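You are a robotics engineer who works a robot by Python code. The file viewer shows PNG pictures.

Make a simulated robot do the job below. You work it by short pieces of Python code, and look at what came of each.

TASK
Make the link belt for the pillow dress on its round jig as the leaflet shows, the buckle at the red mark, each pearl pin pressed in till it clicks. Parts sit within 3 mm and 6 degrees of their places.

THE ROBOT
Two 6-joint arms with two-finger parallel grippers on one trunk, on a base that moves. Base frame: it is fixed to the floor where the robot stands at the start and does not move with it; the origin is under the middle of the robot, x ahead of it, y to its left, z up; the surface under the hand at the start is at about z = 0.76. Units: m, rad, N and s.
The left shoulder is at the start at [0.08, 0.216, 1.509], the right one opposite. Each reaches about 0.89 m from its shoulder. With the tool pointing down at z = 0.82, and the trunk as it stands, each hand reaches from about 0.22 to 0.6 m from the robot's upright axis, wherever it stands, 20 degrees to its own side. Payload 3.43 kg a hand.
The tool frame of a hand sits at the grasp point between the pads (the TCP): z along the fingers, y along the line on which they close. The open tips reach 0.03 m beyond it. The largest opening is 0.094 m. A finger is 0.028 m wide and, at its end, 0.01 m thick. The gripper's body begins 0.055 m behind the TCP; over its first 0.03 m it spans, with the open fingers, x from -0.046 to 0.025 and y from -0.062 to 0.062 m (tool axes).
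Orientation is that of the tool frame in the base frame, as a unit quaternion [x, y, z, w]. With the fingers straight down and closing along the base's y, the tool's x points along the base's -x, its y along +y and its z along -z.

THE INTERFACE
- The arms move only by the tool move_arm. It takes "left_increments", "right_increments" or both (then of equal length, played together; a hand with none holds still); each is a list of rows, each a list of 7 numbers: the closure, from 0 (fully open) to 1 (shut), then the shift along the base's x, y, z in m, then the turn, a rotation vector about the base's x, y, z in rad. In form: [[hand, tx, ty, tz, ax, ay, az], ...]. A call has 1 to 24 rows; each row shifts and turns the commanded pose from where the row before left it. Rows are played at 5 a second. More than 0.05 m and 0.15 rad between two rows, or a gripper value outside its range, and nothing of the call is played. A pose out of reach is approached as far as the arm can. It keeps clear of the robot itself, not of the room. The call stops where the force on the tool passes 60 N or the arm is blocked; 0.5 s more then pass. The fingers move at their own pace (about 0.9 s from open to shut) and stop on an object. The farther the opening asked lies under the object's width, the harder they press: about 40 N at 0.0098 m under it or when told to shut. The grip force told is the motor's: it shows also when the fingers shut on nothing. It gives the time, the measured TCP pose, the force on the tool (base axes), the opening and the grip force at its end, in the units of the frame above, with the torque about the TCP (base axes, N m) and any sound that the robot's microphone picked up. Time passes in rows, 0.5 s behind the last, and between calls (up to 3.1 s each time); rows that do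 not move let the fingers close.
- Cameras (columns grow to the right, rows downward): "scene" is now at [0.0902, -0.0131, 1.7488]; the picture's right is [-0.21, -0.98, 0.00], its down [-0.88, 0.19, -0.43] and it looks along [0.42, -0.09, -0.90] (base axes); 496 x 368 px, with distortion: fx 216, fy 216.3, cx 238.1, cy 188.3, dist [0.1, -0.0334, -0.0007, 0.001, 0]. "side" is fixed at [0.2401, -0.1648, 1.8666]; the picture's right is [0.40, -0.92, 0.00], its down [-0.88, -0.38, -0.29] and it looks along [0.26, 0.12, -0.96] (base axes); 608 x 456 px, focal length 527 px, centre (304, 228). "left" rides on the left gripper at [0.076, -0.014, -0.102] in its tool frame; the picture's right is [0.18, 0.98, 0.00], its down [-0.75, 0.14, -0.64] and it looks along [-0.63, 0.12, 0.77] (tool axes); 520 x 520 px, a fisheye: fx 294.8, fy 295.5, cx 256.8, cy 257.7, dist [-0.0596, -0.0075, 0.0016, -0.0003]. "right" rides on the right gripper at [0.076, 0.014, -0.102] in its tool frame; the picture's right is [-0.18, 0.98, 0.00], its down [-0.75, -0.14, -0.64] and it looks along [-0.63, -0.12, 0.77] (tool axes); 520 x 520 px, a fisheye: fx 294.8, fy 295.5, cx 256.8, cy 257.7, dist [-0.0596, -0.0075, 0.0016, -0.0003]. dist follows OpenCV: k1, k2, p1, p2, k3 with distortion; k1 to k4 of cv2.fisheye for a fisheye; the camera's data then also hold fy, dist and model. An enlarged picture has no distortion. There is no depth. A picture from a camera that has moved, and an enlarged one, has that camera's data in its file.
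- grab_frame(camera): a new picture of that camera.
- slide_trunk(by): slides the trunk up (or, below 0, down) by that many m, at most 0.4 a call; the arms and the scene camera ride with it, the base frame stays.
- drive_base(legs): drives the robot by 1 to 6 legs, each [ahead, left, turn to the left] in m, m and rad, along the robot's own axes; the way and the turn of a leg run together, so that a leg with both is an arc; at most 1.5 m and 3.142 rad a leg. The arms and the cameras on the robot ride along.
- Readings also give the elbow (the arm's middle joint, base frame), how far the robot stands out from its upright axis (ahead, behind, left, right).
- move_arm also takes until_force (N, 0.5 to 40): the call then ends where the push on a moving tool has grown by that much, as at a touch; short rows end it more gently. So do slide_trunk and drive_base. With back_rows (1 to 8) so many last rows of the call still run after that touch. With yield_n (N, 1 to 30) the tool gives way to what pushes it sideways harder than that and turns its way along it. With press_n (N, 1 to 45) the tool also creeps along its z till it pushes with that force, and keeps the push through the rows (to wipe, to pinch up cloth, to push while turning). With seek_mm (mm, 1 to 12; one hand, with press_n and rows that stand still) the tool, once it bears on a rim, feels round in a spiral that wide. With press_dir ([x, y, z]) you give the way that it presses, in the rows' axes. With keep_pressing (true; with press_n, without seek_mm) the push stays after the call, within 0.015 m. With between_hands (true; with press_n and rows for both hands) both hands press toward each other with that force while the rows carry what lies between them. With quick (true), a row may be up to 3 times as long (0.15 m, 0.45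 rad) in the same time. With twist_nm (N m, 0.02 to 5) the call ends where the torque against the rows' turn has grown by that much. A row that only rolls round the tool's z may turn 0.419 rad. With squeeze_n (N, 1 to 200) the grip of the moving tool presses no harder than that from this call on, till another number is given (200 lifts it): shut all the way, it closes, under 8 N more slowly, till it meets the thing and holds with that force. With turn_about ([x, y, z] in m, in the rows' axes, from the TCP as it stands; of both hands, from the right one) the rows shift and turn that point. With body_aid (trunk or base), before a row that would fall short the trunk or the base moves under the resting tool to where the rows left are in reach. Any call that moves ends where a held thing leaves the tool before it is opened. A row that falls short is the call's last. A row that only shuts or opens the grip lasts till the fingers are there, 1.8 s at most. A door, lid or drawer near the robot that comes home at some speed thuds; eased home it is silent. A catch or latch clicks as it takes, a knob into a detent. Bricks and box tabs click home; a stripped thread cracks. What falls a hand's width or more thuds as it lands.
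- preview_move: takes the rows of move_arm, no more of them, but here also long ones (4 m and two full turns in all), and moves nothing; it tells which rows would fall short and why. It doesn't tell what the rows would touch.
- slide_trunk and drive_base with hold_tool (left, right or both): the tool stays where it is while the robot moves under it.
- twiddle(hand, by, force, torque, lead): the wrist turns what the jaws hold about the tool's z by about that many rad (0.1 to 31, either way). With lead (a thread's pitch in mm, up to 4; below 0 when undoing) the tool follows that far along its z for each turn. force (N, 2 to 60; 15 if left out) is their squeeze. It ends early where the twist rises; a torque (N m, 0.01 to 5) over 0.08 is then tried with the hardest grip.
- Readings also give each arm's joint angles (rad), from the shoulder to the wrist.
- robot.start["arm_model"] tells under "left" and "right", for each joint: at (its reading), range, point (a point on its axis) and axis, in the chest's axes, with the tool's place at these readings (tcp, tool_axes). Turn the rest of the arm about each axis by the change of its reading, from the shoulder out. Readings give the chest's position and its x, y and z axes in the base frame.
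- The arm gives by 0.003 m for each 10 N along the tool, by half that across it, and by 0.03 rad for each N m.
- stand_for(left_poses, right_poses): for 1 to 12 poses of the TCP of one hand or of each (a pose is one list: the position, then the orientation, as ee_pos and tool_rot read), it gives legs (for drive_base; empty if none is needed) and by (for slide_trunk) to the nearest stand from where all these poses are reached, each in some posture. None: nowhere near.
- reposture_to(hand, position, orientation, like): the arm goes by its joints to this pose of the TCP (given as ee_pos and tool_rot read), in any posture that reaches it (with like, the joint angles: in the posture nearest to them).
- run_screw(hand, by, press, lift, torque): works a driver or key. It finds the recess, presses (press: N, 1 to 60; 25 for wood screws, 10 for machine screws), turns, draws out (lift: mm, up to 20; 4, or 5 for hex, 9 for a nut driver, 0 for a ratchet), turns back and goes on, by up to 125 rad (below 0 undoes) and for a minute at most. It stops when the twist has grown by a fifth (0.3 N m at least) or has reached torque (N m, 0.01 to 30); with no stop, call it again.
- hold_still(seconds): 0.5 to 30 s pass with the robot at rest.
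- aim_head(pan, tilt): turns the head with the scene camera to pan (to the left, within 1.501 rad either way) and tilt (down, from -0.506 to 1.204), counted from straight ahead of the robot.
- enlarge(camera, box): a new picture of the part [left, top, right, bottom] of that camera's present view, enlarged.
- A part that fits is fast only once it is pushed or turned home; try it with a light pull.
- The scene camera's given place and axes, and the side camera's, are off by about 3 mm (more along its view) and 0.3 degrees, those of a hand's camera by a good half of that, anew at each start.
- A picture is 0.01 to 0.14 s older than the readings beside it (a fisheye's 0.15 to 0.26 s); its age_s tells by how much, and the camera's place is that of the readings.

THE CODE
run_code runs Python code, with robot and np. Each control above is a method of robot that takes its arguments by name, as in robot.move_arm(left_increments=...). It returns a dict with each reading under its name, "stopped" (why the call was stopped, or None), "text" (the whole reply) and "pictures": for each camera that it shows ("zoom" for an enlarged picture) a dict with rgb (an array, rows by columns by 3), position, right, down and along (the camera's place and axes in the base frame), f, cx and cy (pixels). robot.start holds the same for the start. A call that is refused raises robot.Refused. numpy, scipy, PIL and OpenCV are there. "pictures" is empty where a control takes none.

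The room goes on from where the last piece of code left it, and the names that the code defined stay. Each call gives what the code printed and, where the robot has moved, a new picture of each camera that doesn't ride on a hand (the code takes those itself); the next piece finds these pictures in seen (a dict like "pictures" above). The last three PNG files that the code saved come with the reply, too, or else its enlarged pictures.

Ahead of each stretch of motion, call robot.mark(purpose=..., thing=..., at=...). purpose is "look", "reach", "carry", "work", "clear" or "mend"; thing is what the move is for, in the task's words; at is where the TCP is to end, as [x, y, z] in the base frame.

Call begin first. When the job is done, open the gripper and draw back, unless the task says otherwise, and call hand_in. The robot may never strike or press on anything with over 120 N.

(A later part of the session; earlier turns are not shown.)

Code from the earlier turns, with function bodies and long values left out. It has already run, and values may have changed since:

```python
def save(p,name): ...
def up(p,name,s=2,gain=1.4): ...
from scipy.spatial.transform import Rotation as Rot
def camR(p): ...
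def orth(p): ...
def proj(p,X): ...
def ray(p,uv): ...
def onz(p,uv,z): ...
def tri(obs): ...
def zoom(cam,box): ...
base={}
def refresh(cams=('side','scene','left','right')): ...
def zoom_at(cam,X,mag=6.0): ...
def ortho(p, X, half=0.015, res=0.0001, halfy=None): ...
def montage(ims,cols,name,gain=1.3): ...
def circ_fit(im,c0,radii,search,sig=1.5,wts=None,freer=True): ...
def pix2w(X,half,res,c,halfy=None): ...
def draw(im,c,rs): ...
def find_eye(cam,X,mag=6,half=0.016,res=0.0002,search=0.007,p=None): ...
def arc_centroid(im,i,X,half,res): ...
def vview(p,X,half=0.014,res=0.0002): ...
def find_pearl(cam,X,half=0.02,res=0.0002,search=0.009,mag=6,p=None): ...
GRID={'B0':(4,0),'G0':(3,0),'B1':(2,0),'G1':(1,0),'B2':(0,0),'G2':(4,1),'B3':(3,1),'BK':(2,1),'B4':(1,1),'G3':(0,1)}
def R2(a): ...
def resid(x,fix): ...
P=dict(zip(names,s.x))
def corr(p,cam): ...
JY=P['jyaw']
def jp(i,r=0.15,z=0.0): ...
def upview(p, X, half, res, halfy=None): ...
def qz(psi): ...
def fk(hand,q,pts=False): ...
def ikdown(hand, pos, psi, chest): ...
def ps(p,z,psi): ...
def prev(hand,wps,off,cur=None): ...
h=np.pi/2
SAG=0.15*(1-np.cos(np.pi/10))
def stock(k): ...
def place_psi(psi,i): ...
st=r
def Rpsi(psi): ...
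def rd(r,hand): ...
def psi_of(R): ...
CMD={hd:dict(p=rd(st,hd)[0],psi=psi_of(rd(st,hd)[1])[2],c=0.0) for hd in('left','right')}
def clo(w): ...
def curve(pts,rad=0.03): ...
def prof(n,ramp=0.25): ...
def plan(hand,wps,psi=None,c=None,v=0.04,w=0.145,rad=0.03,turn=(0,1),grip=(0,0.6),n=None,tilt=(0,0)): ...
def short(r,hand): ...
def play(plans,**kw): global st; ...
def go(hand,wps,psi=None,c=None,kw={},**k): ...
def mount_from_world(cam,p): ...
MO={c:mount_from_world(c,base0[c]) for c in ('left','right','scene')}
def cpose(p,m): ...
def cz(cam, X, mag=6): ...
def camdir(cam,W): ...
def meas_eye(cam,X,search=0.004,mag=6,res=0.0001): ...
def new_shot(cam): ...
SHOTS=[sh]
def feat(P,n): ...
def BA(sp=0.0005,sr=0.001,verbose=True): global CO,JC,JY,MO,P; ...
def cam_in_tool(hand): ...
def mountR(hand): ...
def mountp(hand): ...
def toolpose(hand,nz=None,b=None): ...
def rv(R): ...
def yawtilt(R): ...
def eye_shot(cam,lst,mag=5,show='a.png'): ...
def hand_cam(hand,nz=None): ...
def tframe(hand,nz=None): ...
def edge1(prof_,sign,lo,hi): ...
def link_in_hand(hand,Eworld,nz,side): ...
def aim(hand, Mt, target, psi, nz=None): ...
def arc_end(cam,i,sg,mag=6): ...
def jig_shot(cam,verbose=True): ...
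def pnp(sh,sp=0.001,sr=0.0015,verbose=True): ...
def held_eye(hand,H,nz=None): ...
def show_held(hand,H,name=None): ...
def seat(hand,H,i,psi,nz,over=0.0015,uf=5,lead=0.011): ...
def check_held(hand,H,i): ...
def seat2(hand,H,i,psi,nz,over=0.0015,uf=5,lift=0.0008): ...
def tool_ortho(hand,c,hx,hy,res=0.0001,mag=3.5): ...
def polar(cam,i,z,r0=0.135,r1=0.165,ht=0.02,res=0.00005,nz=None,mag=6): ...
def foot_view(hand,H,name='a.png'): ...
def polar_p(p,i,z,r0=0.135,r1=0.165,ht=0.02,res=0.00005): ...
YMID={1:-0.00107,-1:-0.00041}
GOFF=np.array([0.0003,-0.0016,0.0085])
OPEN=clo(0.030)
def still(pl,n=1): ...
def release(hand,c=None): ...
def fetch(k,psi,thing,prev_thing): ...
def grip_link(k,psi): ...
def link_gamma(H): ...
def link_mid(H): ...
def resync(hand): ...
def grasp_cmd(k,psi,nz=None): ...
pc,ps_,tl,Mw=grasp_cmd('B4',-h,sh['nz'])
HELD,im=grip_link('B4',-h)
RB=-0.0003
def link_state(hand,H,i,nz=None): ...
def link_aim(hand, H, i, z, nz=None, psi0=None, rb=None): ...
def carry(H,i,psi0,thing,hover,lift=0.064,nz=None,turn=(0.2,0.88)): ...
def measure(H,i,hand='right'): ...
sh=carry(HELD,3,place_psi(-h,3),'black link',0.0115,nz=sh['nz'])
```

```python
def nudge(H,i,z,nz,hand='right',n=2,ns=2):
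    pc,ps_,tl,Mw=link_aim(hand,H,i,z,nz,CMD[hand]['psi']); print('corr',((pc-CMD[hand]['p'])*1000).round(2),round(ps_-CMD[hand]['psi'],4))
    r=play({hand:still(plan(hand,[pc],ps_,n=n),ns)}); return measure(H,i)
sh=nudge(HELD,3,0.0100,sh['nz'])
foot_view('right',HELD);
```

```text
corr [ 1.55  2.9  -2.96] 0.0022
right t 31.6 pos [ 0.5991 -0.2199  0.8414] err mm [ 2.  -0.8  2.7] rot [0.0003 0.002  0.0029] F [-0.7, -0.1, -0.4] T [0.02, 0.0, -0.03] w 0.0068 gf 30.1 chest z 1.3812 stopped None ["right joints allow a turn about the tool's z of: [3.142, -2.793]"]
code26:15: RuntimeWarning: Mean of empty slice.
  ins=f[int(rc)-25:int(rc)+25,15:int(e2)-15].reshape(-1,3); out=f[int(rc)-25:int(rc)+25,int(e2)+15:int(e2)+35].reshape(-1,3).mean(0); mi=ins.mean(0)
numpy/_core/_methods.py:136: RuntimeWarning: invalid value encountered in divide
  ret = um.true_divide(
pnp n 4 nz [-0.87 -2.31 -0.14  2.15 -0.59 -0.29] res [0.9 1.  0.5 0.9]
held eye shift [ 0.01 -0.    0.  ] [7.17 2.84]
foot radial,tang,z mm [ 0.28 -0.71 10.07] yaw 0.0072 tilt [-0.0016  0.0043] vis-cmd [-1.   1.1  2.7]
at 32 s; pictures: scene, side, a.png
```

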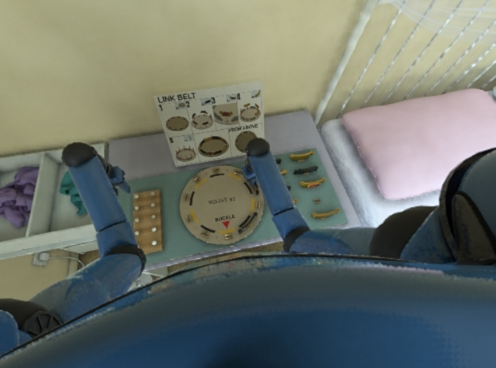

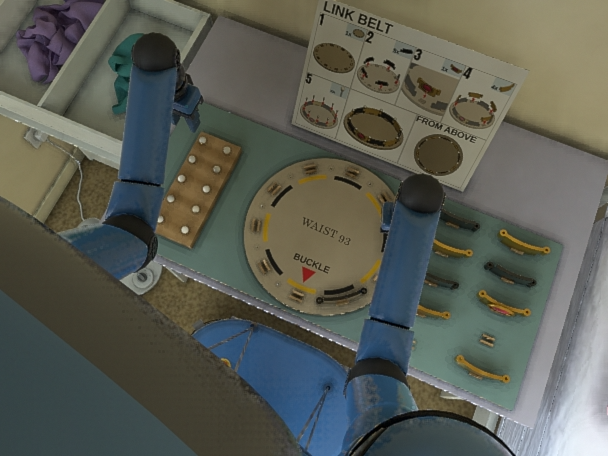

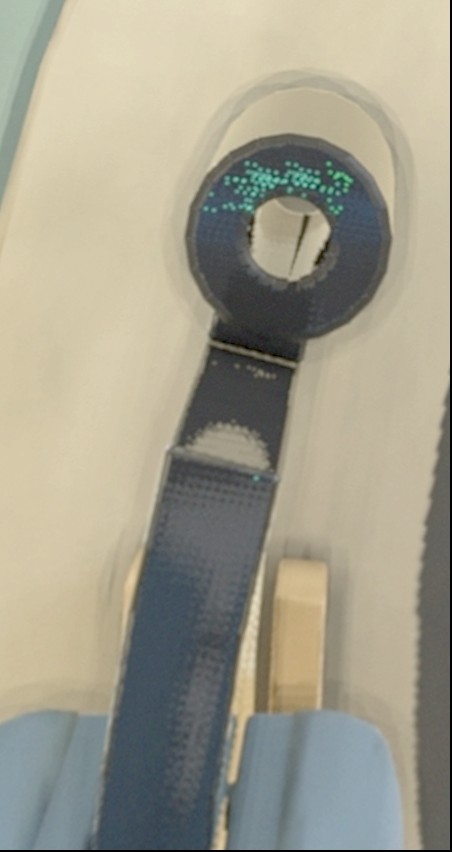

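```python
import warnings; warnings.filterwarnings('ignore')
_cz=cz; NZ={'left':None,'right':None,'side':None,'scene':None}
def apply_nz(q,b,nz):
    Rc=orth(b); q=dict(q); q['position']=np.array(q['position'])+Rc.T@nz[:3]; R=Rot.from_rotvec(Rc.T@nz[3:]).as_matrix()
    for k in('right','down','along'): q[k]=R@np.array(q[k])
    return q
def jig_fix(cam,verbose=True,extra=None):
    m0=MO[cam].copy(); tot=np.zeros(6)
    try:
        for it in range(3):
            MO[cam]=m0+tot; sh=jig_shot(cam,False)
            if extra: extra(sh)
            MO[cam]=m0; old=tot.copy(); tot=pnp(sh,verbose=False).copy()
            if it>0 and np.abs(tot-old)[:3].max()<0.0004: break
    finally: MO[cam]=m0
    pnp(sh,verbose=verbose); return sh
def measure(H,i,hand='right'):
    refresh((hand,)); sh=jig_fix(hand); Et,im=held_eye(hand,H); H['E']=Et
    e,yaw=link_state(hand,H,i,sh['nz']); sh['e']=e; print('foot radial,tang,z mm',(e*1000).round(2),'yaw',round(yaw,4),'tilt',yawtilt(toolpose(hand,sh['nz'])[1])[1].round(4),'vis-cmd',((toolpose(hand,sh['nz'])[0]-CMD[hand]['p'])*1000).round(1))
    return sh
sh=measure(HELD,3)
def lower(H,i,sh,hand='right',pn=5,nrows=7,gain=1.0):
    pc,ps_,tl,Mw=link_aim(hand,H,i,0.0,sh['nz'],CMD[hand]['psi']); d=(pc-CMD[hand]['p'])*gain; dp=(ps_-CMD[hand]['psi'])*0.7
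    print('corr',(d*1000).round(2),round(dp,4))
    rows=[[1.0,float(d[0]),float(d[1]),0,0,0,float(dp)]]+[[1.0,0,0,0,0,0,0]]*(nrows-1)
    r=play({hand:(rows,dict(p=CMD[hand]['p']+[d[0],d[1],0],psi=CMD[hand]['psi']+dp,c=1.0))},press_n=pn)
    resync(hand); return measure(H,i)
sh=lower(HELD,3,sh); foot_view('right',HELD);
```

```text
pnp n 8 nz [-0.75 -2.78 -0.02  0.75 -0.86  0.63] res [0.5 1.7 2.2 0.5 1.1 0.5 1.2 0.4]
held eye shift [-0.   -0.01  0.  ] [7.17 2.84]
foot radial,tang,z mm [ 0.16 -0.76  9.79] yaw 0.0065 tilt [-0.0011  0.003 ] vis-cmd [-1.2  1.1  2.4]
corr [ 0.45  0.62 -9.79] -0.0046
right t 33.3 pos [ 0.5982 -0.2181  0.8386] err mm [ 0.7  0.4 -0.1] rot [ 0.0006  0.004  -0.0024] F [-1.2, -1.1, 5.2] T [0.0, 0.07, 0.01] w 0.0068 gf 30.0 chest z 1.3812 stopped None ["right joints allow a turn about the tool's z of: [3.142, -2.793]"]
pnp n 8 nz [-0.39 -1.78 -1.46  0.78  0.38  0.02] res [0.6 2.  1.9 0.5 1.1 0.5 1.  0.6]
held eye shift [ 0.02 -0.01  0.  ] [7.16 2.83]
foot radial,tang,z mm [-0.76  0.03  7.3 ] yaw -0.0022 tilt [-0.0014  0.0035] vis-cmd [-1.1  1.7  0.9]
at 33 s; pictures: scene, side, a.png
```

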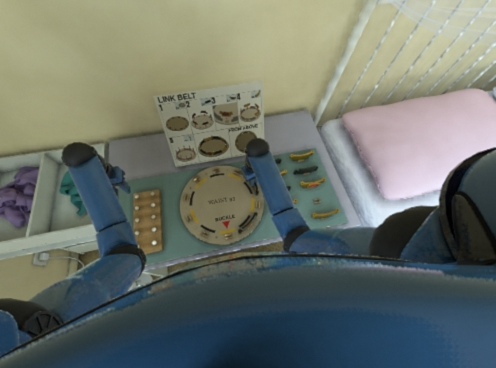

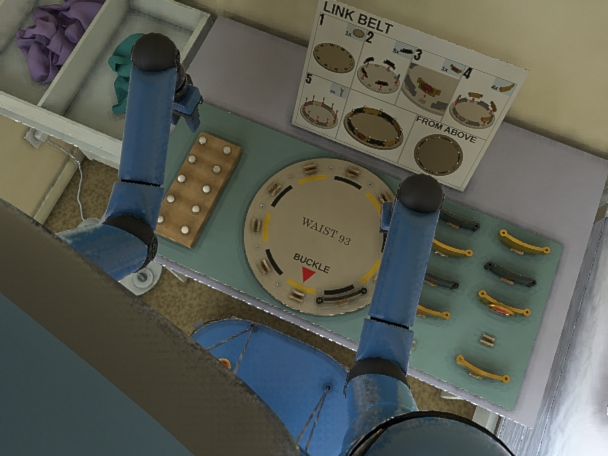

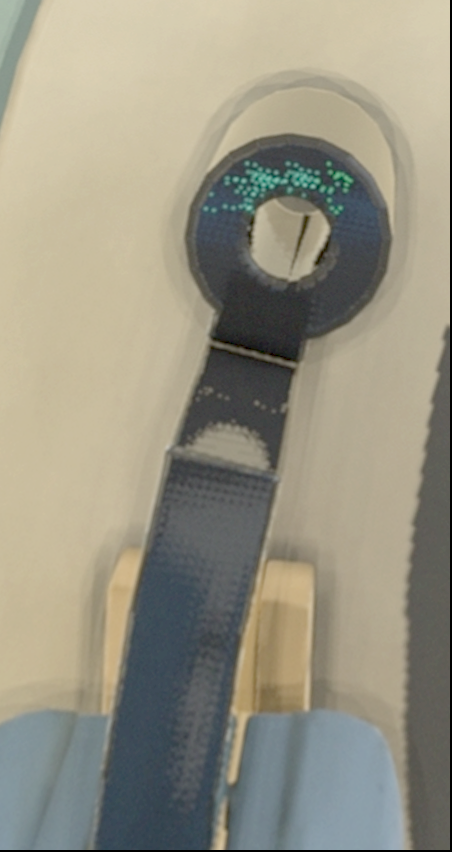

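```python
r=play({'right':([[1.0,0,0,0,0,0,0]]*2,dict(CMD['right']))},press_n=8,seek_mm=2)
resync('right'); sh=measure(HELD,3); foot_view('right',HELD);
```

```text
right t 37.1 pos [ 0.5988 -0.2186  0.8315] err mm [ 1.3 -0.1 -6.2] rot [ 0.0108  0.0044 -0.0004] F [-0.1, 0.1, 0.7] T [0.0, -0.02, 0.02] w 0.0068 gf 30.4 chest z 1.3811 stopped stopped in row 2 (right hand): it sank and bears again, or is held from two sides; the commanded pose is now the measured one ["right joints allow a turn about the tool's z of: [3.142, -2.793]", 'the right tool went since the first touch: [0.0008, -0.0007, -0.0079]', 'stopped in row 2 (right hand): it sank and bears again, or is held from two sides; the commanded pose is now the measured one']
pnp n 8 nz [-1.05 -1.18 -0.59 -0.94  1.29 -0.47] res [0.8 1.5 3.  0.4 1.3 0.2 1.2 0.5]
held eye shift [ 0. -0. -0.] [7.16 2.84]
foot radial,tang,z mm [-0.3   0.52 -0.59] yaw -0.0014 tilt [0.0091 0.0086] vis-cmd [-0.2  0.9  0.8]
at 37 s; pictures: scene, side, a.png
```

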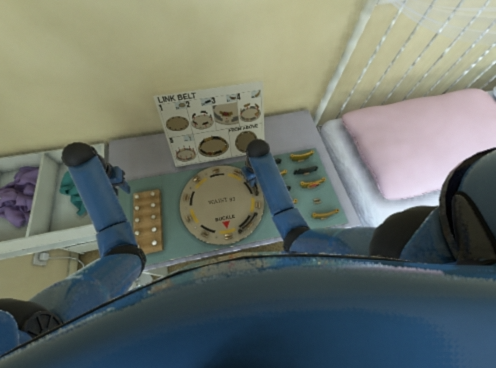

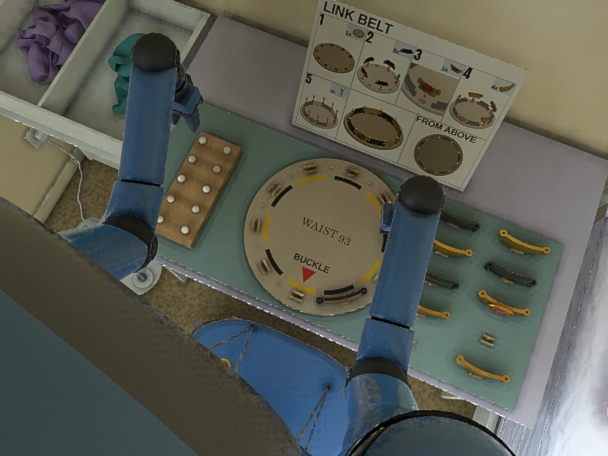

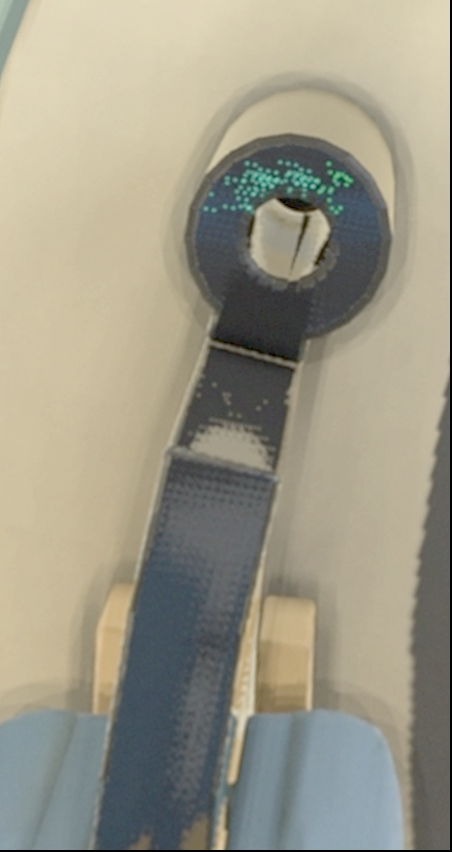

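```python
LEFT=set(GRID)-{'B2','B4'}
def visible(cam,X):
    b=hand_cam(cam); u,v=proj(b,X)[0]
    if not(22<u<498 and 22<v<285) or np.hypot(u-257,v-258)>285: return False
    tp,R=tframe(cam); o=R.T@(b['position']-tp); x=R.T@(X-tp); w=st[cam+'_gripper_width']/2
    for t in np.linspace(0.3,1,60):
        q=o+t*(x-o)
        if abs(q[0])<0.021 and q[2]<0.034 and w-0.006<abs(q[1])<w+0.026: return False
    return True
def stock_fix(cam='right',skip=(),verbose=True):
    m0=MO[cam].copy(); tot=np.zeros(6)
    try:
        for it in range(2):
            MO[cam]=m0+tot; sh=new_shot(cam); used=[]
            for k in sorted(LEFT):
                for j in(0,1):
                    X=feat(P,('eye',k,j)); b=hand_cam(cam)
                    if k in skip or not visible(cam,X) or np.linalg.norm(X-b['position'])>0.30: continue
                    blk=k[0]=='B' and k!='BK'
                    if blk and (b['position'][1]-X[1])*(1 if j==0 else -1)<-0.02: continue
                    W,rs,im=meas_eye(cam,X,mag=5)
                    if abs(rs[0]-0.00718)<0.0002 and abs(rs[1]-0.00278)<0.0002:
                        sh['obs'].append((('eye',k,j),camdir(cam,W),0.00018 if blk else 0.0001)); used.append((k,j))
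            MO[cam]=m0
            if not used: sh['nz']=np.zeros(6); print('no eyes'); return sh
            tot=pnp(sh,verbose=False).copy()
    finally: MO[cam]=m0
    if verbose: print(used)
    pnp(sh,verbose=verbose); return sh
def fetch(k,psi,thing,prev_thing,above=0.016,Mt=None,opn=None):
    hand='right'; s_=stock(k); opn=opn or OPEN
    robot.mark(purpose='clear',thing=prev_thing,at=(CMD[hand]['p']+[0,0,0.04]).tolist())
    release(hand,opn if prev_thing=='buckle' else OPEN); resync(hand); p0=CMD[hand]['p']
    tgt,ps_,tl,Mw=grasp_cmd(k,psi,None,Mt); ps_=ps_+2*np.pi*np.round((psi-ps_)/(2*np.pi))
    robot.mark(purpose='reach',thing=thing,at=tgt.tolist())
    zt=0.885
    pl=still(plan(hand,[[p0[0],p0[1],zt],[tgt[0],tgt[1],zt-0.008],tgt+[0,0,above]],ps_,opn,v=0.04,rad=[0.022,0.022],turn=(0.2,0.82),tilt=tl),2)
    t=robot.preview_move(right_increments=pl[0][:24])['text']; print(len(pl[0]),t); assert 'every' in t
    r=play({hand:pl}); assert not r['stopped']
    refresh((hand,)); return stock_fix()
def grasp_cmd(k,psi,nz=None,Mt=None):
    sgn=1 if psi<0 else -1
    Mt=np.array([-0.0022,YMID[sgn],0.0485]) if Mt is None else Mt
    return aim('right',Mt,stock(k)-[0,0,0.0399],psi+P['lyaw'],nz)
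def take(k,psi,sh,Mt=None,pre=0.018):
    hand='right'; pc,ps_,tl,Mw=grasp_cmd(k,psi,sh['nz'],Mt); d=pc-CMD[hand]['p']; print('corr',(d*1000).round(2),round(ps_-CMD[hand]['psi'],4))
    assert np.abs(d[:2]).max()<0.006
    r=go(hand,[pc],ps_,clo(pre),n=3,grip=(0,1)); assert not r['stopped']
    r=play({hand:([[1.0,0,0,0,0,0,0]],dict(CMD[hand],c=1.0))},squeeze_n=25)
    LEFT.discard(k); refresh((hand,)); sh=stock_fix(); j=0 if psi<0 else 1; sgn=1 if psi<0 else -1
    m0=MO[hand].copy(); MO[hand]=m0+sh['nz']
    try:
        X=feat(P,('eye',k,j)); W,rs,im=meas_eye(hand,X,mag=6); tp,R=tframe(hand)
    finally: MO[hand]=m0
    H=dict(E=R.T@(W-tp),sgn=sgn,eye_h=0.020 if (k[0]=='B' and k!='BK') else 0.0399,k=k)
    print('eye moved',((W-X)*1000).round(2),'radii',(rs*1000).round(2),'E',(H['E']*1000).round(2),'gamma',round(link_gamma(H),4))
    montage([im,show_held(hand,H)],2,'a.png',1.1)
    return H,sh
sh=fetch('B0',-h,'black link','black link')
HELD,sh=take('B0',-h,sh)
```

```text
right t 37.9 pos [ 0.5989 -0.2186  0.8312] err mm [ 1.4 -0.1  1.2] rot [ 0.0108  0.0044 -0.0004] F [0.9, -0.3, 0.0] T [0.0, 0.02, -0.03] w 0.0298 gf 0.1 chest z 1.3812 stopped None ["right joints allow a turn about the tool's z of: [3.142, -2.793]"]
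26 every row is in reach
right t 43.6 pos [ 0.6881 -0.323   0.8344] err mm [ 2.7 -0.4  0.2] rot [ 0.0071 -0.0014 -0.0023] F [0.0, 0.1, 0.6] T [0.02, 0.03, -0.01] w 0.0298 gf 0.0 chest z 1.3812 stopped None ["right joints allow a turn about the tool's z of: [1.396, -4.363]"]
[('B0', 0), ('B1', 0), ('G0', 0)]
pnp n 3 nz [ 0.57 -1.06  0.38  0.23  0.09  0.88] res [0.4 0.4 0.1]
corr [ -2.64  -0.6  -14.86] -0.0019
right t 44.7 pos [ 0.6844 -0.3223  0.8202] err mm [1.6 0.9 0.8] rot [ 0.0071 -0.0014 -0.0004] F [-0.5, 0.0, -0.5] T [0.02, -0.02, -0.03] w 0.0178 gf 0.1 chest z 1.3812 stopped None ["right joints allow a turn about the tool's z of: [1.396, -4.363]"]
right t 45.8 pos [ 0.6847 -0.3223  0.8202] err mm [1.9 0.9 0.8] rot [ 0.0071 -0.0042  0.001 ] F [0.2, -0.4, 0.0] T [-0.01, 0.01, 0.01] w 0.0069 gf 21.5 chest z 1.3812 stopped None ["right joints allow a turn about the tool's z of: [1.396, -4.363]"]
[('B1', 0), ('G0', 0)]
pnp n 2 nz [ 0.55 -0.26  0.02  0.09 -0.    0.14] res [0.2 0.1]
eye moved [0.08 0.08 0.  ] radii [7.12 2.84] E [44.34  6.3  29.27] gamma 0.0005
at 46 s; pictures: scene, side, a.png
```

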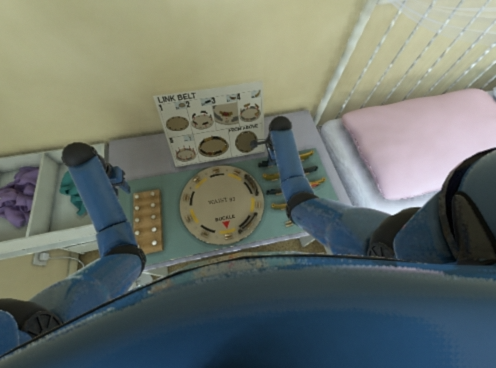

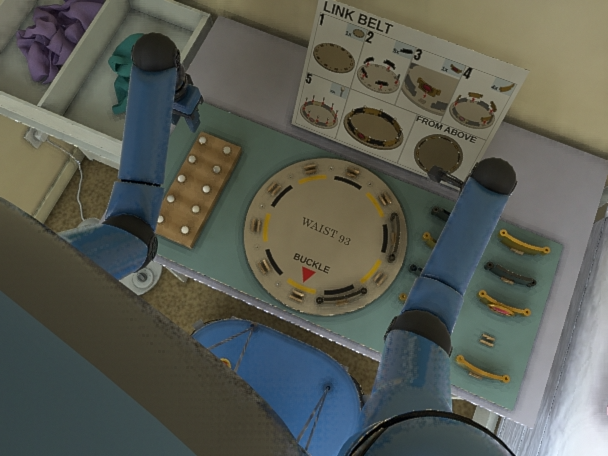

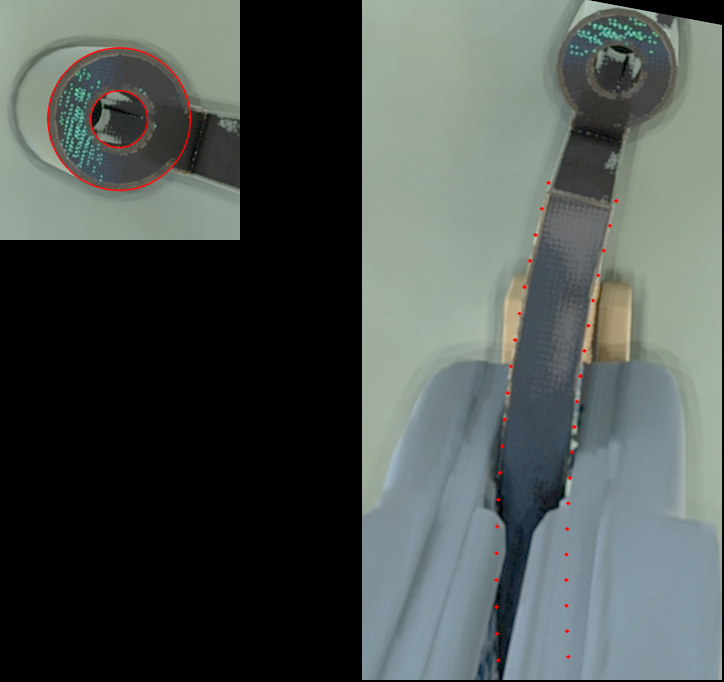

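```python
sh=carry(HELD,5,place_psi(-h,5),'black link',0.0125,nz=sh['nz'],turn=(0.17,0.92))
up(base['right'],'a.png',1,1.3)
```

```text
34 every row is in reach
right t 53.3 pos [ 0.7    -0.0775  0.8443] err mm [ 3.4  1.2 -1.4] rot [ 0.0099  0.0043 -0.0054] F [0.7, -1.1, 0.5] T [0.03, 0.01, -0.04] w 0.0068 gf 21.9 chest z 1.3812 stopped None ["right joints allow a turn about the tool's z of: [4.189, -1.745]"]
pnp n 8 nz [ 0.58 -1.65  0.44  0.95  0.27  1.09] res [1.3 1.  1.  1.3 0.9 0.2 0.8 0.6]
held eye shift [0.02 0.08 0.  ] [7.11 2.83]
foot radial,tang,z mm [-2.59 -2.42 11.57] yaw -0.0081 tilt [-0.0036  0.0088] vis-cmd [ 1.8  0.2 -0.1]
at 53 s; pictures: scene, side, a.png
```

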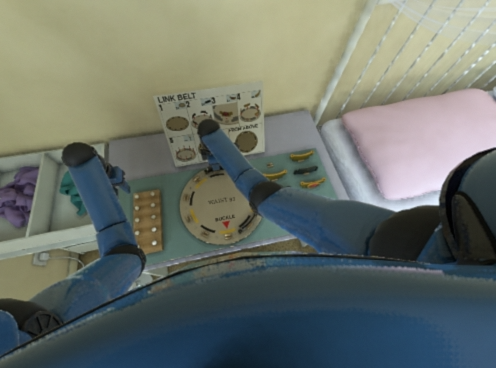

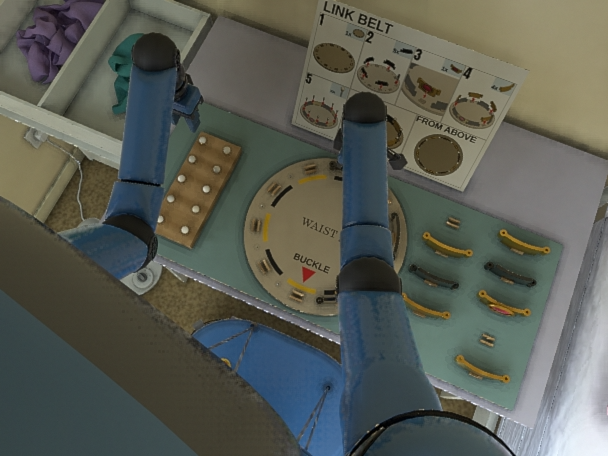

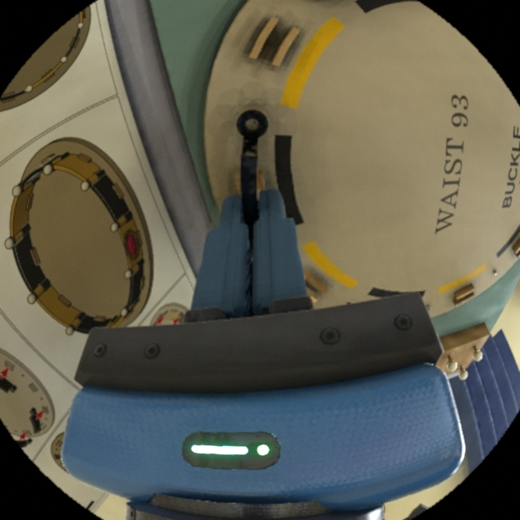

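```python
def plan(hand,wps,psi=None,c=None,v=0.04,w=0.145,rad=0.03,turn=(0,1),grip=(0,0.6),n=None,tilt=(0,0)):
    C=CMD[hand]; psi=C['psi'] if psi is None else psi; c=C['c'] if c is None else c
    pts,s=curve([C['p']]+list(wps),rad); L=s[-1]; dpsi=psi-C['psi']
    for N in ([n] if n else range(1,60)):
        u=prof(N); pos=np.stack([np.interp(u*L,s,pts[:,k]) for k in range(3)],1) if L>1e-9 else np.repeat(pts[:1],N+1,0)
        t=np.arange(N+1)/N; f=np.clip((t-turn[0])/(turn[1]-turn[0]),0,1); f=np.interp(f,np.linspace(0,1,41),prof(40,0.12))
        if np.linalg.norm(np.diff(pos,axis=0),axis=1).max()<=v and np.abs(np.diff(f)*dpsi).max()<=w: break
    g=np.clip((t-grip[0])/(grip[1]-grip[0]),0,1); rows=[]
    for i in range(N):
        tt=R2((f[i]+f[i+1])/2*dpsi)@np.array(tilt,float)/N   # the lean turns with the tool
        rows.append([float(C['c']+(c-C['c'])*g[i+1]),*(pos[i+1]-pos[i]).tolist(),float(tt[0]),float(tt[1]),float((f[i+1]-f[i])*dpsi)])
    return rows,dict(p=pos[-1].copy(),psi=psi,c=c)
def nudge(H,i,z,nz,hand='right',n=2,ns=2):
    pc,ps_,tl,Mw=link_aim(hand,H,i,z,nz,CMD[hand]['psi']); print('corr',((pc-CMD[hand]['p'])*1000).round(2),round(ps_-CMD[hand]['psi'],4),tl.round(4))
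    r=play({hand:still(plan(hand,[pc],ps_,n=n,tilt=tl),ns)}); return measure(H,i)
def lower(H,i,sh,hand='right',pn=5,nrows=7,gain=1.0,rb=None):
    a=np.pi+i*np.pi/5+JY; e,yaw=link_state(hand,H,i,sh['nz'])
    d=-gain*R2(a)@(e[:2]-[RB if rb is None else rb,0]); dp=-0.5*yaw
    print('corr',(d*1000).round(2),round(dp,4))
    rows=[[1.0,float(d[0]),float(d[1]),0,0,0,float(dp)]]+[[1.0,0,0,0,0,0,0]]*(nrows-1)
    r=play({hand:(rows,dict(p=CMD[hand]['p']+[d[0],d[1],0],psi=CMD[hand]['psi']+dp,c=1.0))},press_n=pn)
    resync(hand); return measure(H,i)
def feel(H,i,hand='right',mm=1.5,pn=8):
    r=play({hand:([[1.0,0,0,0,0,0,0]]*2,dict(CMD[hand]))},press_n=pn,seek_mm=mm)
    resync(hand); return measure(H,i)
sh=nudge(HELD,5,0.0100,sh['nz'])
sh=lower(HELD,5,sh,gain=0.85); foot_view('right',HELD);
```

```text
corr [ 1.86  2.22 -1.57] 0.0081 [ 0.0036 -0.0088]
right t 54.2 pos [ 0.7008 -0.0752  0.8432] err mm [ 2.3  1.3 -0.9] rot [-0.     -0.0057 -0.005 ] F [0.4, -0.3, -0.5] T [0.02, -0.01, -0.01] w 0.0068 gf 22.0 chest z 1.3812 stopped None ["right joints allow a turn about the tool's z of: [4.189, -1.745]"]
pnp n 9 nz [-0.55 -2.27 -1.86  0.49  0.97  1.31] res [1.3 1.1 0.6 0.9 1.  1.  0.5 0.8 0.9]
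held eye shift [-0.03  0.01  0.  ] [7.13 2.82]
foot radial,tang,z mm [-0.26 -0.11 10.32] yaw -0.0 tilt [0.0028 0.0002] vis-cmd [ 1.8 -0.1  0.2]
corr [-0.03  0.09] 0.0
right t 55.8 pos [ 0.7006 -0.0755  0.8412] err mm [ 2.1  0.9 -2.9] rot [-0.0057 -0.0028 -0.005 ] F [0.5, -0.6, 4.2] T [-0.06, 0.0, 0.03] w 0.0068 gf 21.9 chest z 1.3812 stopped None ["right joints allow a turn about the tool's z of: [4.189, -1.745]"]
pnp n 8 nz [ 0.72 -2.73 -1.58  1.18  1.52  0.22] res [1.6 1.1 0.9 1.3 1.  0.2 0.7 0.8]
held eye shift [ 0.03 -0.02  0.  ] [7.11 2.83]
foot radial,tang,z mm [0.21 0.11 8.11] yaw -0.0001 tilt [ 0.002  -0.0039] vis-cmd [2.1 0.1 0.3]
at 56 s; pictures: scene, side, a.png
```

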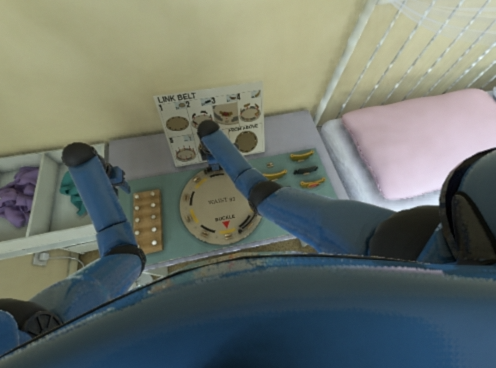

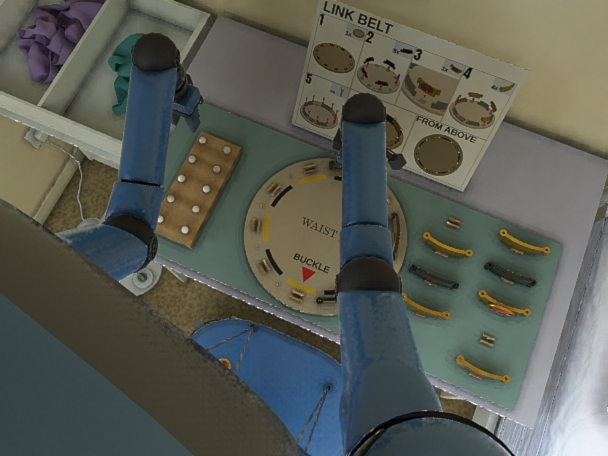

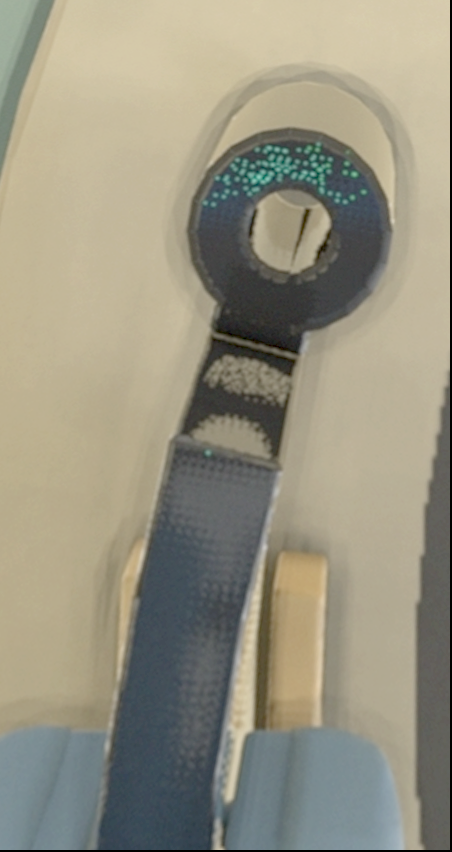

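```python
sh=feel(HELD,5); foot_view('right',HELD);
```

```text
right t 60.4 pos [ 0.7005 -0.0754  0.8339] err mm [ 2.   1.  -7.9] rot [-0.0014 -0.0042  0.0063] F [-0.2, 0.0, -0.6] T [0.01, 0.0, -0.03] w 0.0068 gf 21.7 chest z 1.3811 stopped stopped in row 2 (right hand): it sank and bears again, or is held from two sides; the commanded pose is now the measured one ["right joints allow a turn about the tool's z of: [4.189, -1.745]", 'the right tool went since the first touch: [-0.0004, -0.0006, -0.008]', 'stopped in row 2 (right hand): it sank and bears again, or is held from two sides; the commanded pose is now the measured one']
pnp n 7 nz [ 0.35 -1.42 -1.29  0.47  1.5   0.97] res [1.5 1.2 0.8 1.5 0.8 0.8 0.8]
held eye shift [-0.06  0.09 -0.  ] [7.14 2.84]
foot radial,tang,z mm [-0.3  -0.32  0.14] yaw 0.0063 tilt [ 0.004 -0.   ] vis-cmd [ 1.8 -0.5  1. ]
at 60 s; pictures: scene, side, a.png
```

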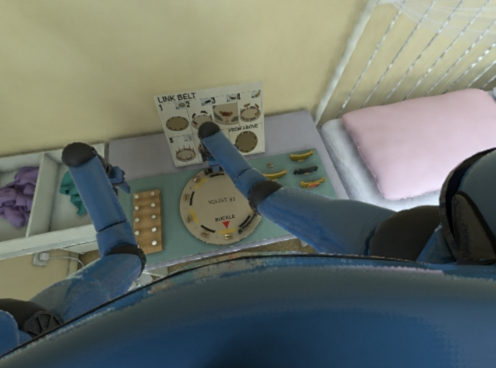

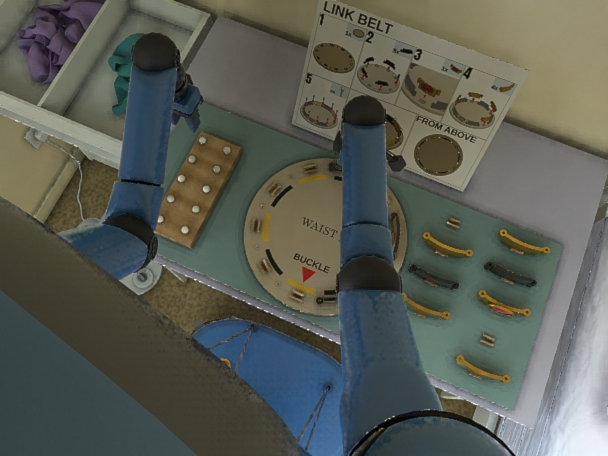

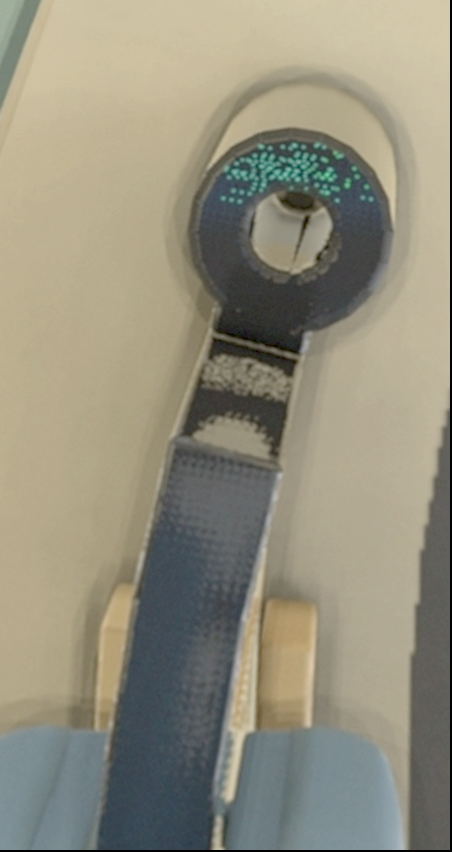

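```python
sh=fetch('B3',h,'black link','black link')
HELD,sh=take('B3',h,sh)
```

```text
right t 61.1 pos [ 0.7006 -0.0754  0.8335] err mm [2.1 1.  0.4] rot [-0.0014 -0.0042  0.0063] F [-0.6, -0.5, -0.3] T [0.01, 0.01, -0.01] w 0.0297 gf 0.1 chest z 1.3812 stopped None ["right joints allow a turn about the tool's z of: [4.189, -1.745]"]
17 every row is in reach
right t 64.6 pos [ 0.6151 -0.4659  0.8372] err mm [3.3 1.7 3. ] rot [-0.0028 -0.      0.0016] F [0.4, 1.5, -0.6] T [-0.02, 0.01, -0.03] w 0.0297 gf 0.1 chest z 1.3812 stopped None ["right joints allow a turn about the tool's z of: [4.887, -0.873]"]
[('B3', 1), ('BK', 1), ('G2', 1)]
pnp n 3 nz [ 0.18 -2.77 -1.27  0.55  0.04  0.4 ] res [0.8 0.3 0.3]
corr [ -0.41   0.81 -18.62] 0.0008
right t 65.7 pos [ 0.6156 -0.4663  0.8187] err mm [4.2 0.5 3.1] rot [ 0.0014 -0.0014  0.0022] F [-0.2, -0.1, 0.2] T [-0.03, 0.04, 0.0] w 0.0177 gf 0.0 chest z 1.3812 stopped None ["right joints allow a turn about the tool's z of: [4.887, -0.873]"]
right t 66.6 pos [ 0.616  -0.4663  0.8182] err mm [4.6 0.5 2.6] rot [ 0.0014 -0.0014  0.0022] F [0.8, -1.0, 0.1] T [-0.01, -0.01, 0.04] w 0.007 gf 32.2 chest z 1.3812 stopped None ["right joints allow a turn about the tool's z of: [4.887, -0.873]"]
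[('BK', 1), ('G2', 1)]
pnp n 2 nz [-0.07 -0.96 -1.23  0.33 -0.26  0.46] res [0.1 0.2]
eye moved [0.3  0.03 0.  ] radii [7.18 2.81] E [42.55 -7.91 27.19] gamma -0.0035
at 67 s; pictures: scene, side, a.png
```

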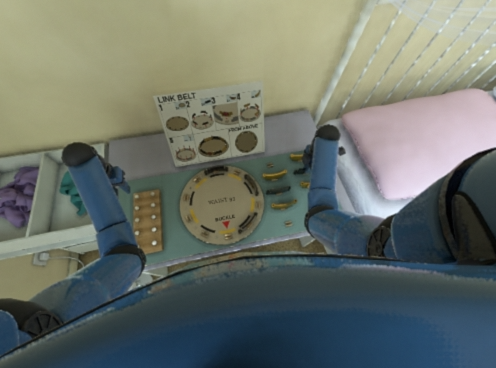

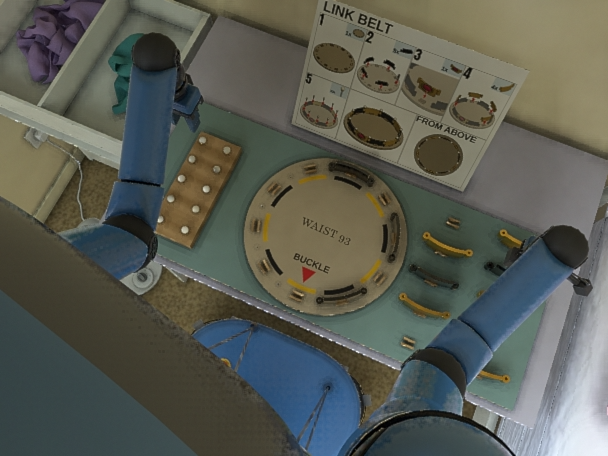

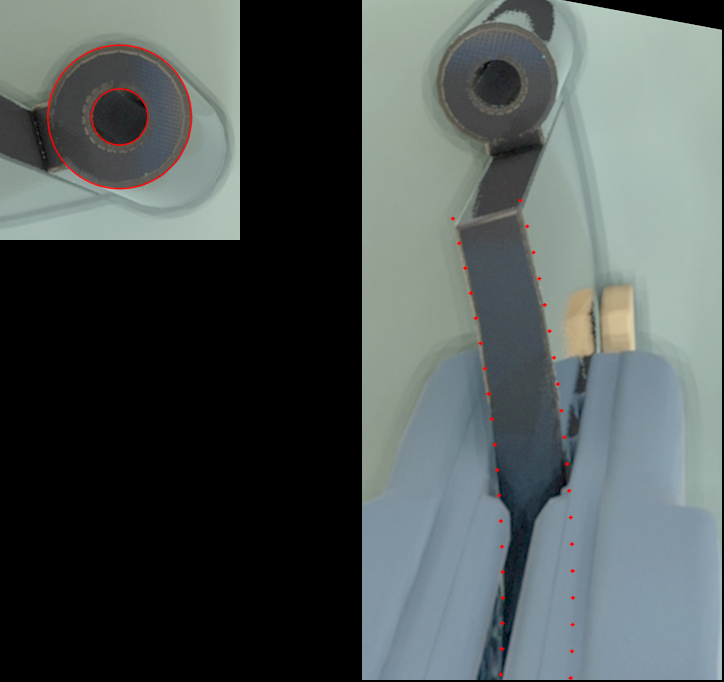

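```python
YMID[-1]=-0.00057
sh=carry(HELD,7,place_psi(h,7),'black link',0.0135,lift=0.066,nz=sh['nz'],turn=(0.17,0.9))
sh=nudge(HELD,7,0.0105,sh['nz'])
if np.abs(sh['e'][:2]-[RB,0]).max()<0.001:
    sh=feel(HELD,7)
foot_view('right',HELD);
```

```text
25 every row is in reach
right t 71.9 pos [0.5967 0.0672 0.8444] err mm [ 3.5 -1.4  1.4] rot [-0.0062  0.001   0.0019] F [-0.1, 0.2, 0.0] T [0.0, 0.02, 0.01] w 0.007 gf 32.3 chest z 1.3812 stopped None ["right joints allow a turn about the tool's z of: [1.92, -4.014]"]
pnp n 7 nz [-0.9  -0.93  0.08  1.34  0.01  1.23] res [0.7 1.  1.1 2.  0.4 1.4 0.7]
held eye shift [-0.11  0.08 -0.  ] [7.19 2.8 ]
foot radial,tang,z mm [ 0.72  1.62 11.72] yaw 0.0003 tilt [-0.0036  0.0032] vis-cmd [2.3 0.8 0.7]
corr [ 1.07 -1.65 -1.22] -0.0003 [ 0.0036 -0.0032]
right t 72.8 pos [0.5988 0.067  0.8415] err mm [ 4.6  0.1 -0.3] rot [ 0.0023 -0.0017  0.0022] F [0.3, -0.2, 0.1] T [0.04, 0.02, -0.02] w 0.007 gf 31.9 chest z 1.3812 stopped None ["right joints allow a turn about the tool's z of: [1.92, -4.014]"]
pnp n 7 nz [-1.62 -0.76 -0.06  0.71  0.27 -1.17] res [0.7 0.7 1.6 1.7 0.4 1.1 1.2]
held eye shift [ 0.07 -0.04 -0.  ] [7.16 2.83]
foot radial,tang,z mm [ 1.16  0.54 10.09] yaw 0.001 tilt [0.0057 0.0014] vis-cmd [2.3 2.  0.3]
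at 73 s; pictures: scene, side, a.png
```

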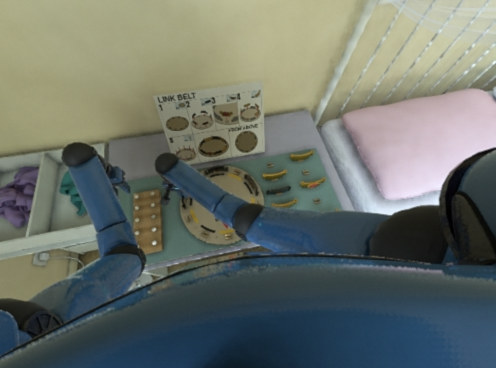

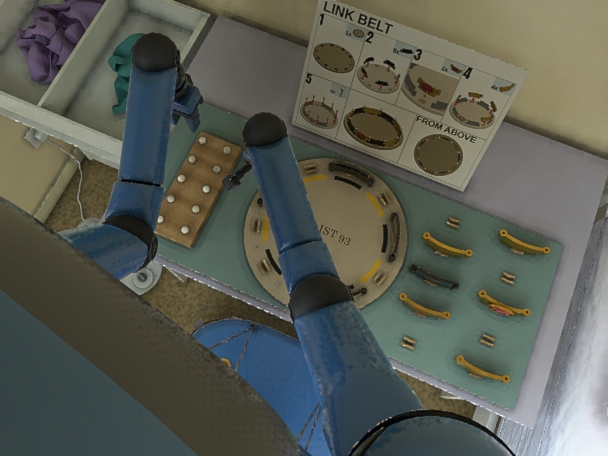

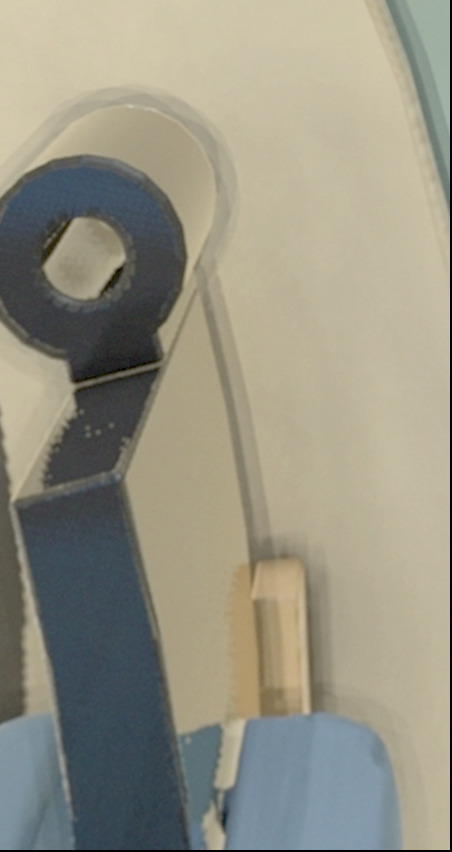

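```python
def settle_in(H,i,sh,gain=1.0):
    hand='right'; a=np.pi+i*np.pi/5+JY; e,yaw=link_state(hand,H,i,sh['nz'])
    d=-gain*R2(a)@(e[:2]-[RB,0]); dp=-0.5*yaw; print('corr',(d*1000).round(2))
    if np.linalg.norm(d)>0.0005:
        dz=-max(0,e[2]-0.0092)
        play({hand:([[1.0,float(d[0]),float(d[1]),float(dz),0,0,float(dp)]],dict(p=CMD[hand]['p']+[d[0],d[1],dz],psi=CMD[hand]['psi']+dp,c=1.0))})
    return feel(H,i)
sh=settle_in(HELD,7,sh); foot_view('right',HELD);
```

```text
corr [ 0.05 -1.56]
right t 73.3 pos [0.5976 0.0656 0.8414] err mm [3.3 0.2 0.5] rot [ 0.0023 -0.0017  0.0027] F [-0.5, 0.6, 0.0] T [0.02, 0.02, -0.01] w 0.007 gf 31.6 chest z 1.3812 stopped None ["right joints allow a turn about the tool's z of: [1.92, -4.014]"]
right t 90.9 pos [0.5975 0.0655 0.8316] err mm [ 3.2  0.1 -9.3] rot [ 0.0069 -0.005   0.0129] F [-0.2, 1.0, 6.5] T [0.06, 0.17, -0.06] w 0.007 gf 32.6 chest z 1.3806 stopped None ["right joints allow a turn about the tool's z of: [1.92, -4.014]", 'the right tool went since the first touch: [0.0006, -0.0003, -0.0001]']
pnp n 5 nz [-0.52 -1.05  0.44 -0.09 -5.6   6.35] res [1.1 1.5 2.4 0.4 0.4]
held eye shift [-0.07 -0.04  0.  ] [7.19 2.82]
foot radial,tang,z mm [ 0.08 -0.77 -0.48] yaw 0.0011 tilt [ 0.0054 -0.0056] vis-cmd [ 2.8  2.2 -0. ]
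at 91 s; pictures: scene, side, a.png
```

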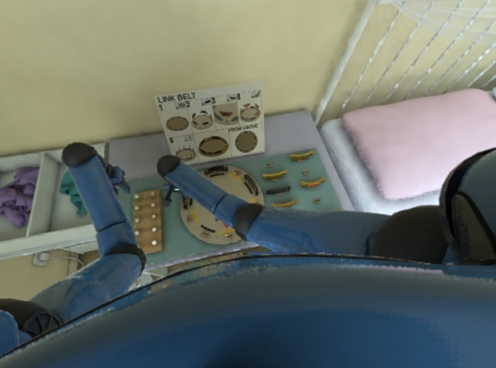

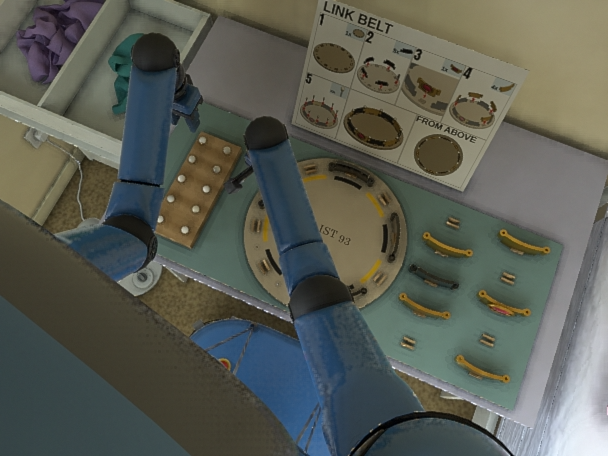

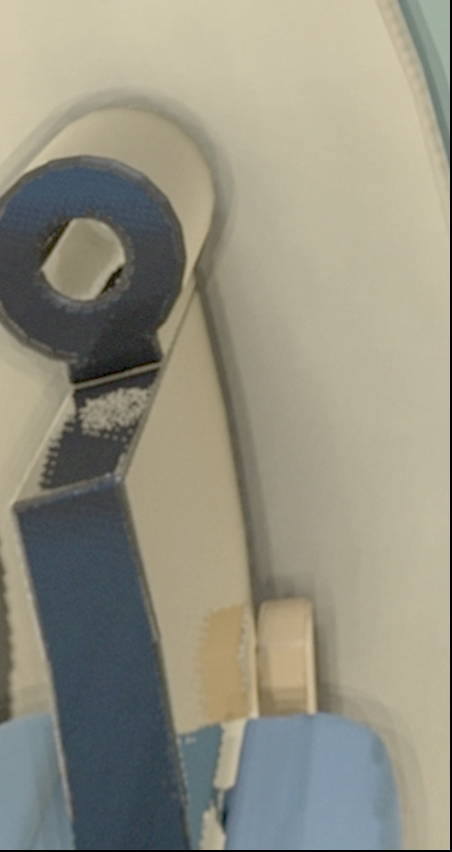

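```python
sh=fetch('B1',h,'black link','black link')
HELD,sh=take('B1',h,sh)
```

```text
right t 92.5 pos [0.5977 0.0657 0.8312] err mm [ 3.4  0.3 -0.3] rot [ 0.0066 -0.003   0.0168] F [-1.0, -0.5, -0.3] T [0.03, 0.01, 0.03] w 0.0297 gf 0.1 chest z 1.381 stopped None ["right joints allow a turn about the tool's z of: [1.92, -4.014]"]
26 every row is in reach
right t 98.2 pos [ 0.5448 -0.3241  0.8302] err mm [ 3.8  0.  -4. ] rot [0.0028 0.0029 0.0027] F [-0.2, -0.6, 0.1] T [0.0, 0.0, 0.02] w 0.0297 gf 0.1 chest z 1.381 stopped None ["right joints allow a turn about the tool's z of: [4.712, -1.222]"]
[('B1', 1), ('BK', 0), ('G0', 1), ('G1', 1)]
pnp n 4 nz [-0.23 -1.38 -1.06  0.35  0.16 -0.17] res [0.5 0.1 0.2 0.2]
corr [  0.34   4.67 -11.41] 0.0109
right t 99.2 pos [ 0.5456 -0.319   0.8178] err mm [ 4.3  0.4 -5. ] rot [0.0028 0.0028 0.0002] F [0.5, -0.2, -0.4] T [-0.02, 0.03, 0.03] w 0.0176 gf 0.0 chest z 1.381 stopped None ["right joints allow a turn about the tool's z of: [4.712, -1.222]"]
right t 100.2 pos [ 0.5458 -0.3197  0.8196] err mm [ 4.5 -0.3 -3.2] rot [0.0028 0.0028 0.0002] F [0.0, -0.7, 0.4] T [-0.03, 0.02, 0.02] w 0.0067 gf 30.6 chest z 1.381 stopped None ["right joints allow a turn about the tool's z of: [4.712, -1.222]"]
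[('BK', 0), ('G0', 1), ('G1', 1)]
pnp n 3 nz [ 0.81 -3.08 -1.21  0.69  0.41  0.66] res [0.3 0.4 0.3]
eye moved [ 0.05 -0.13  0.  ] radii [7.15 2.79] E [43.25 -7.88 29.31] gamma 0.0007
at 100 s; pictures: scene, side, a.png
```

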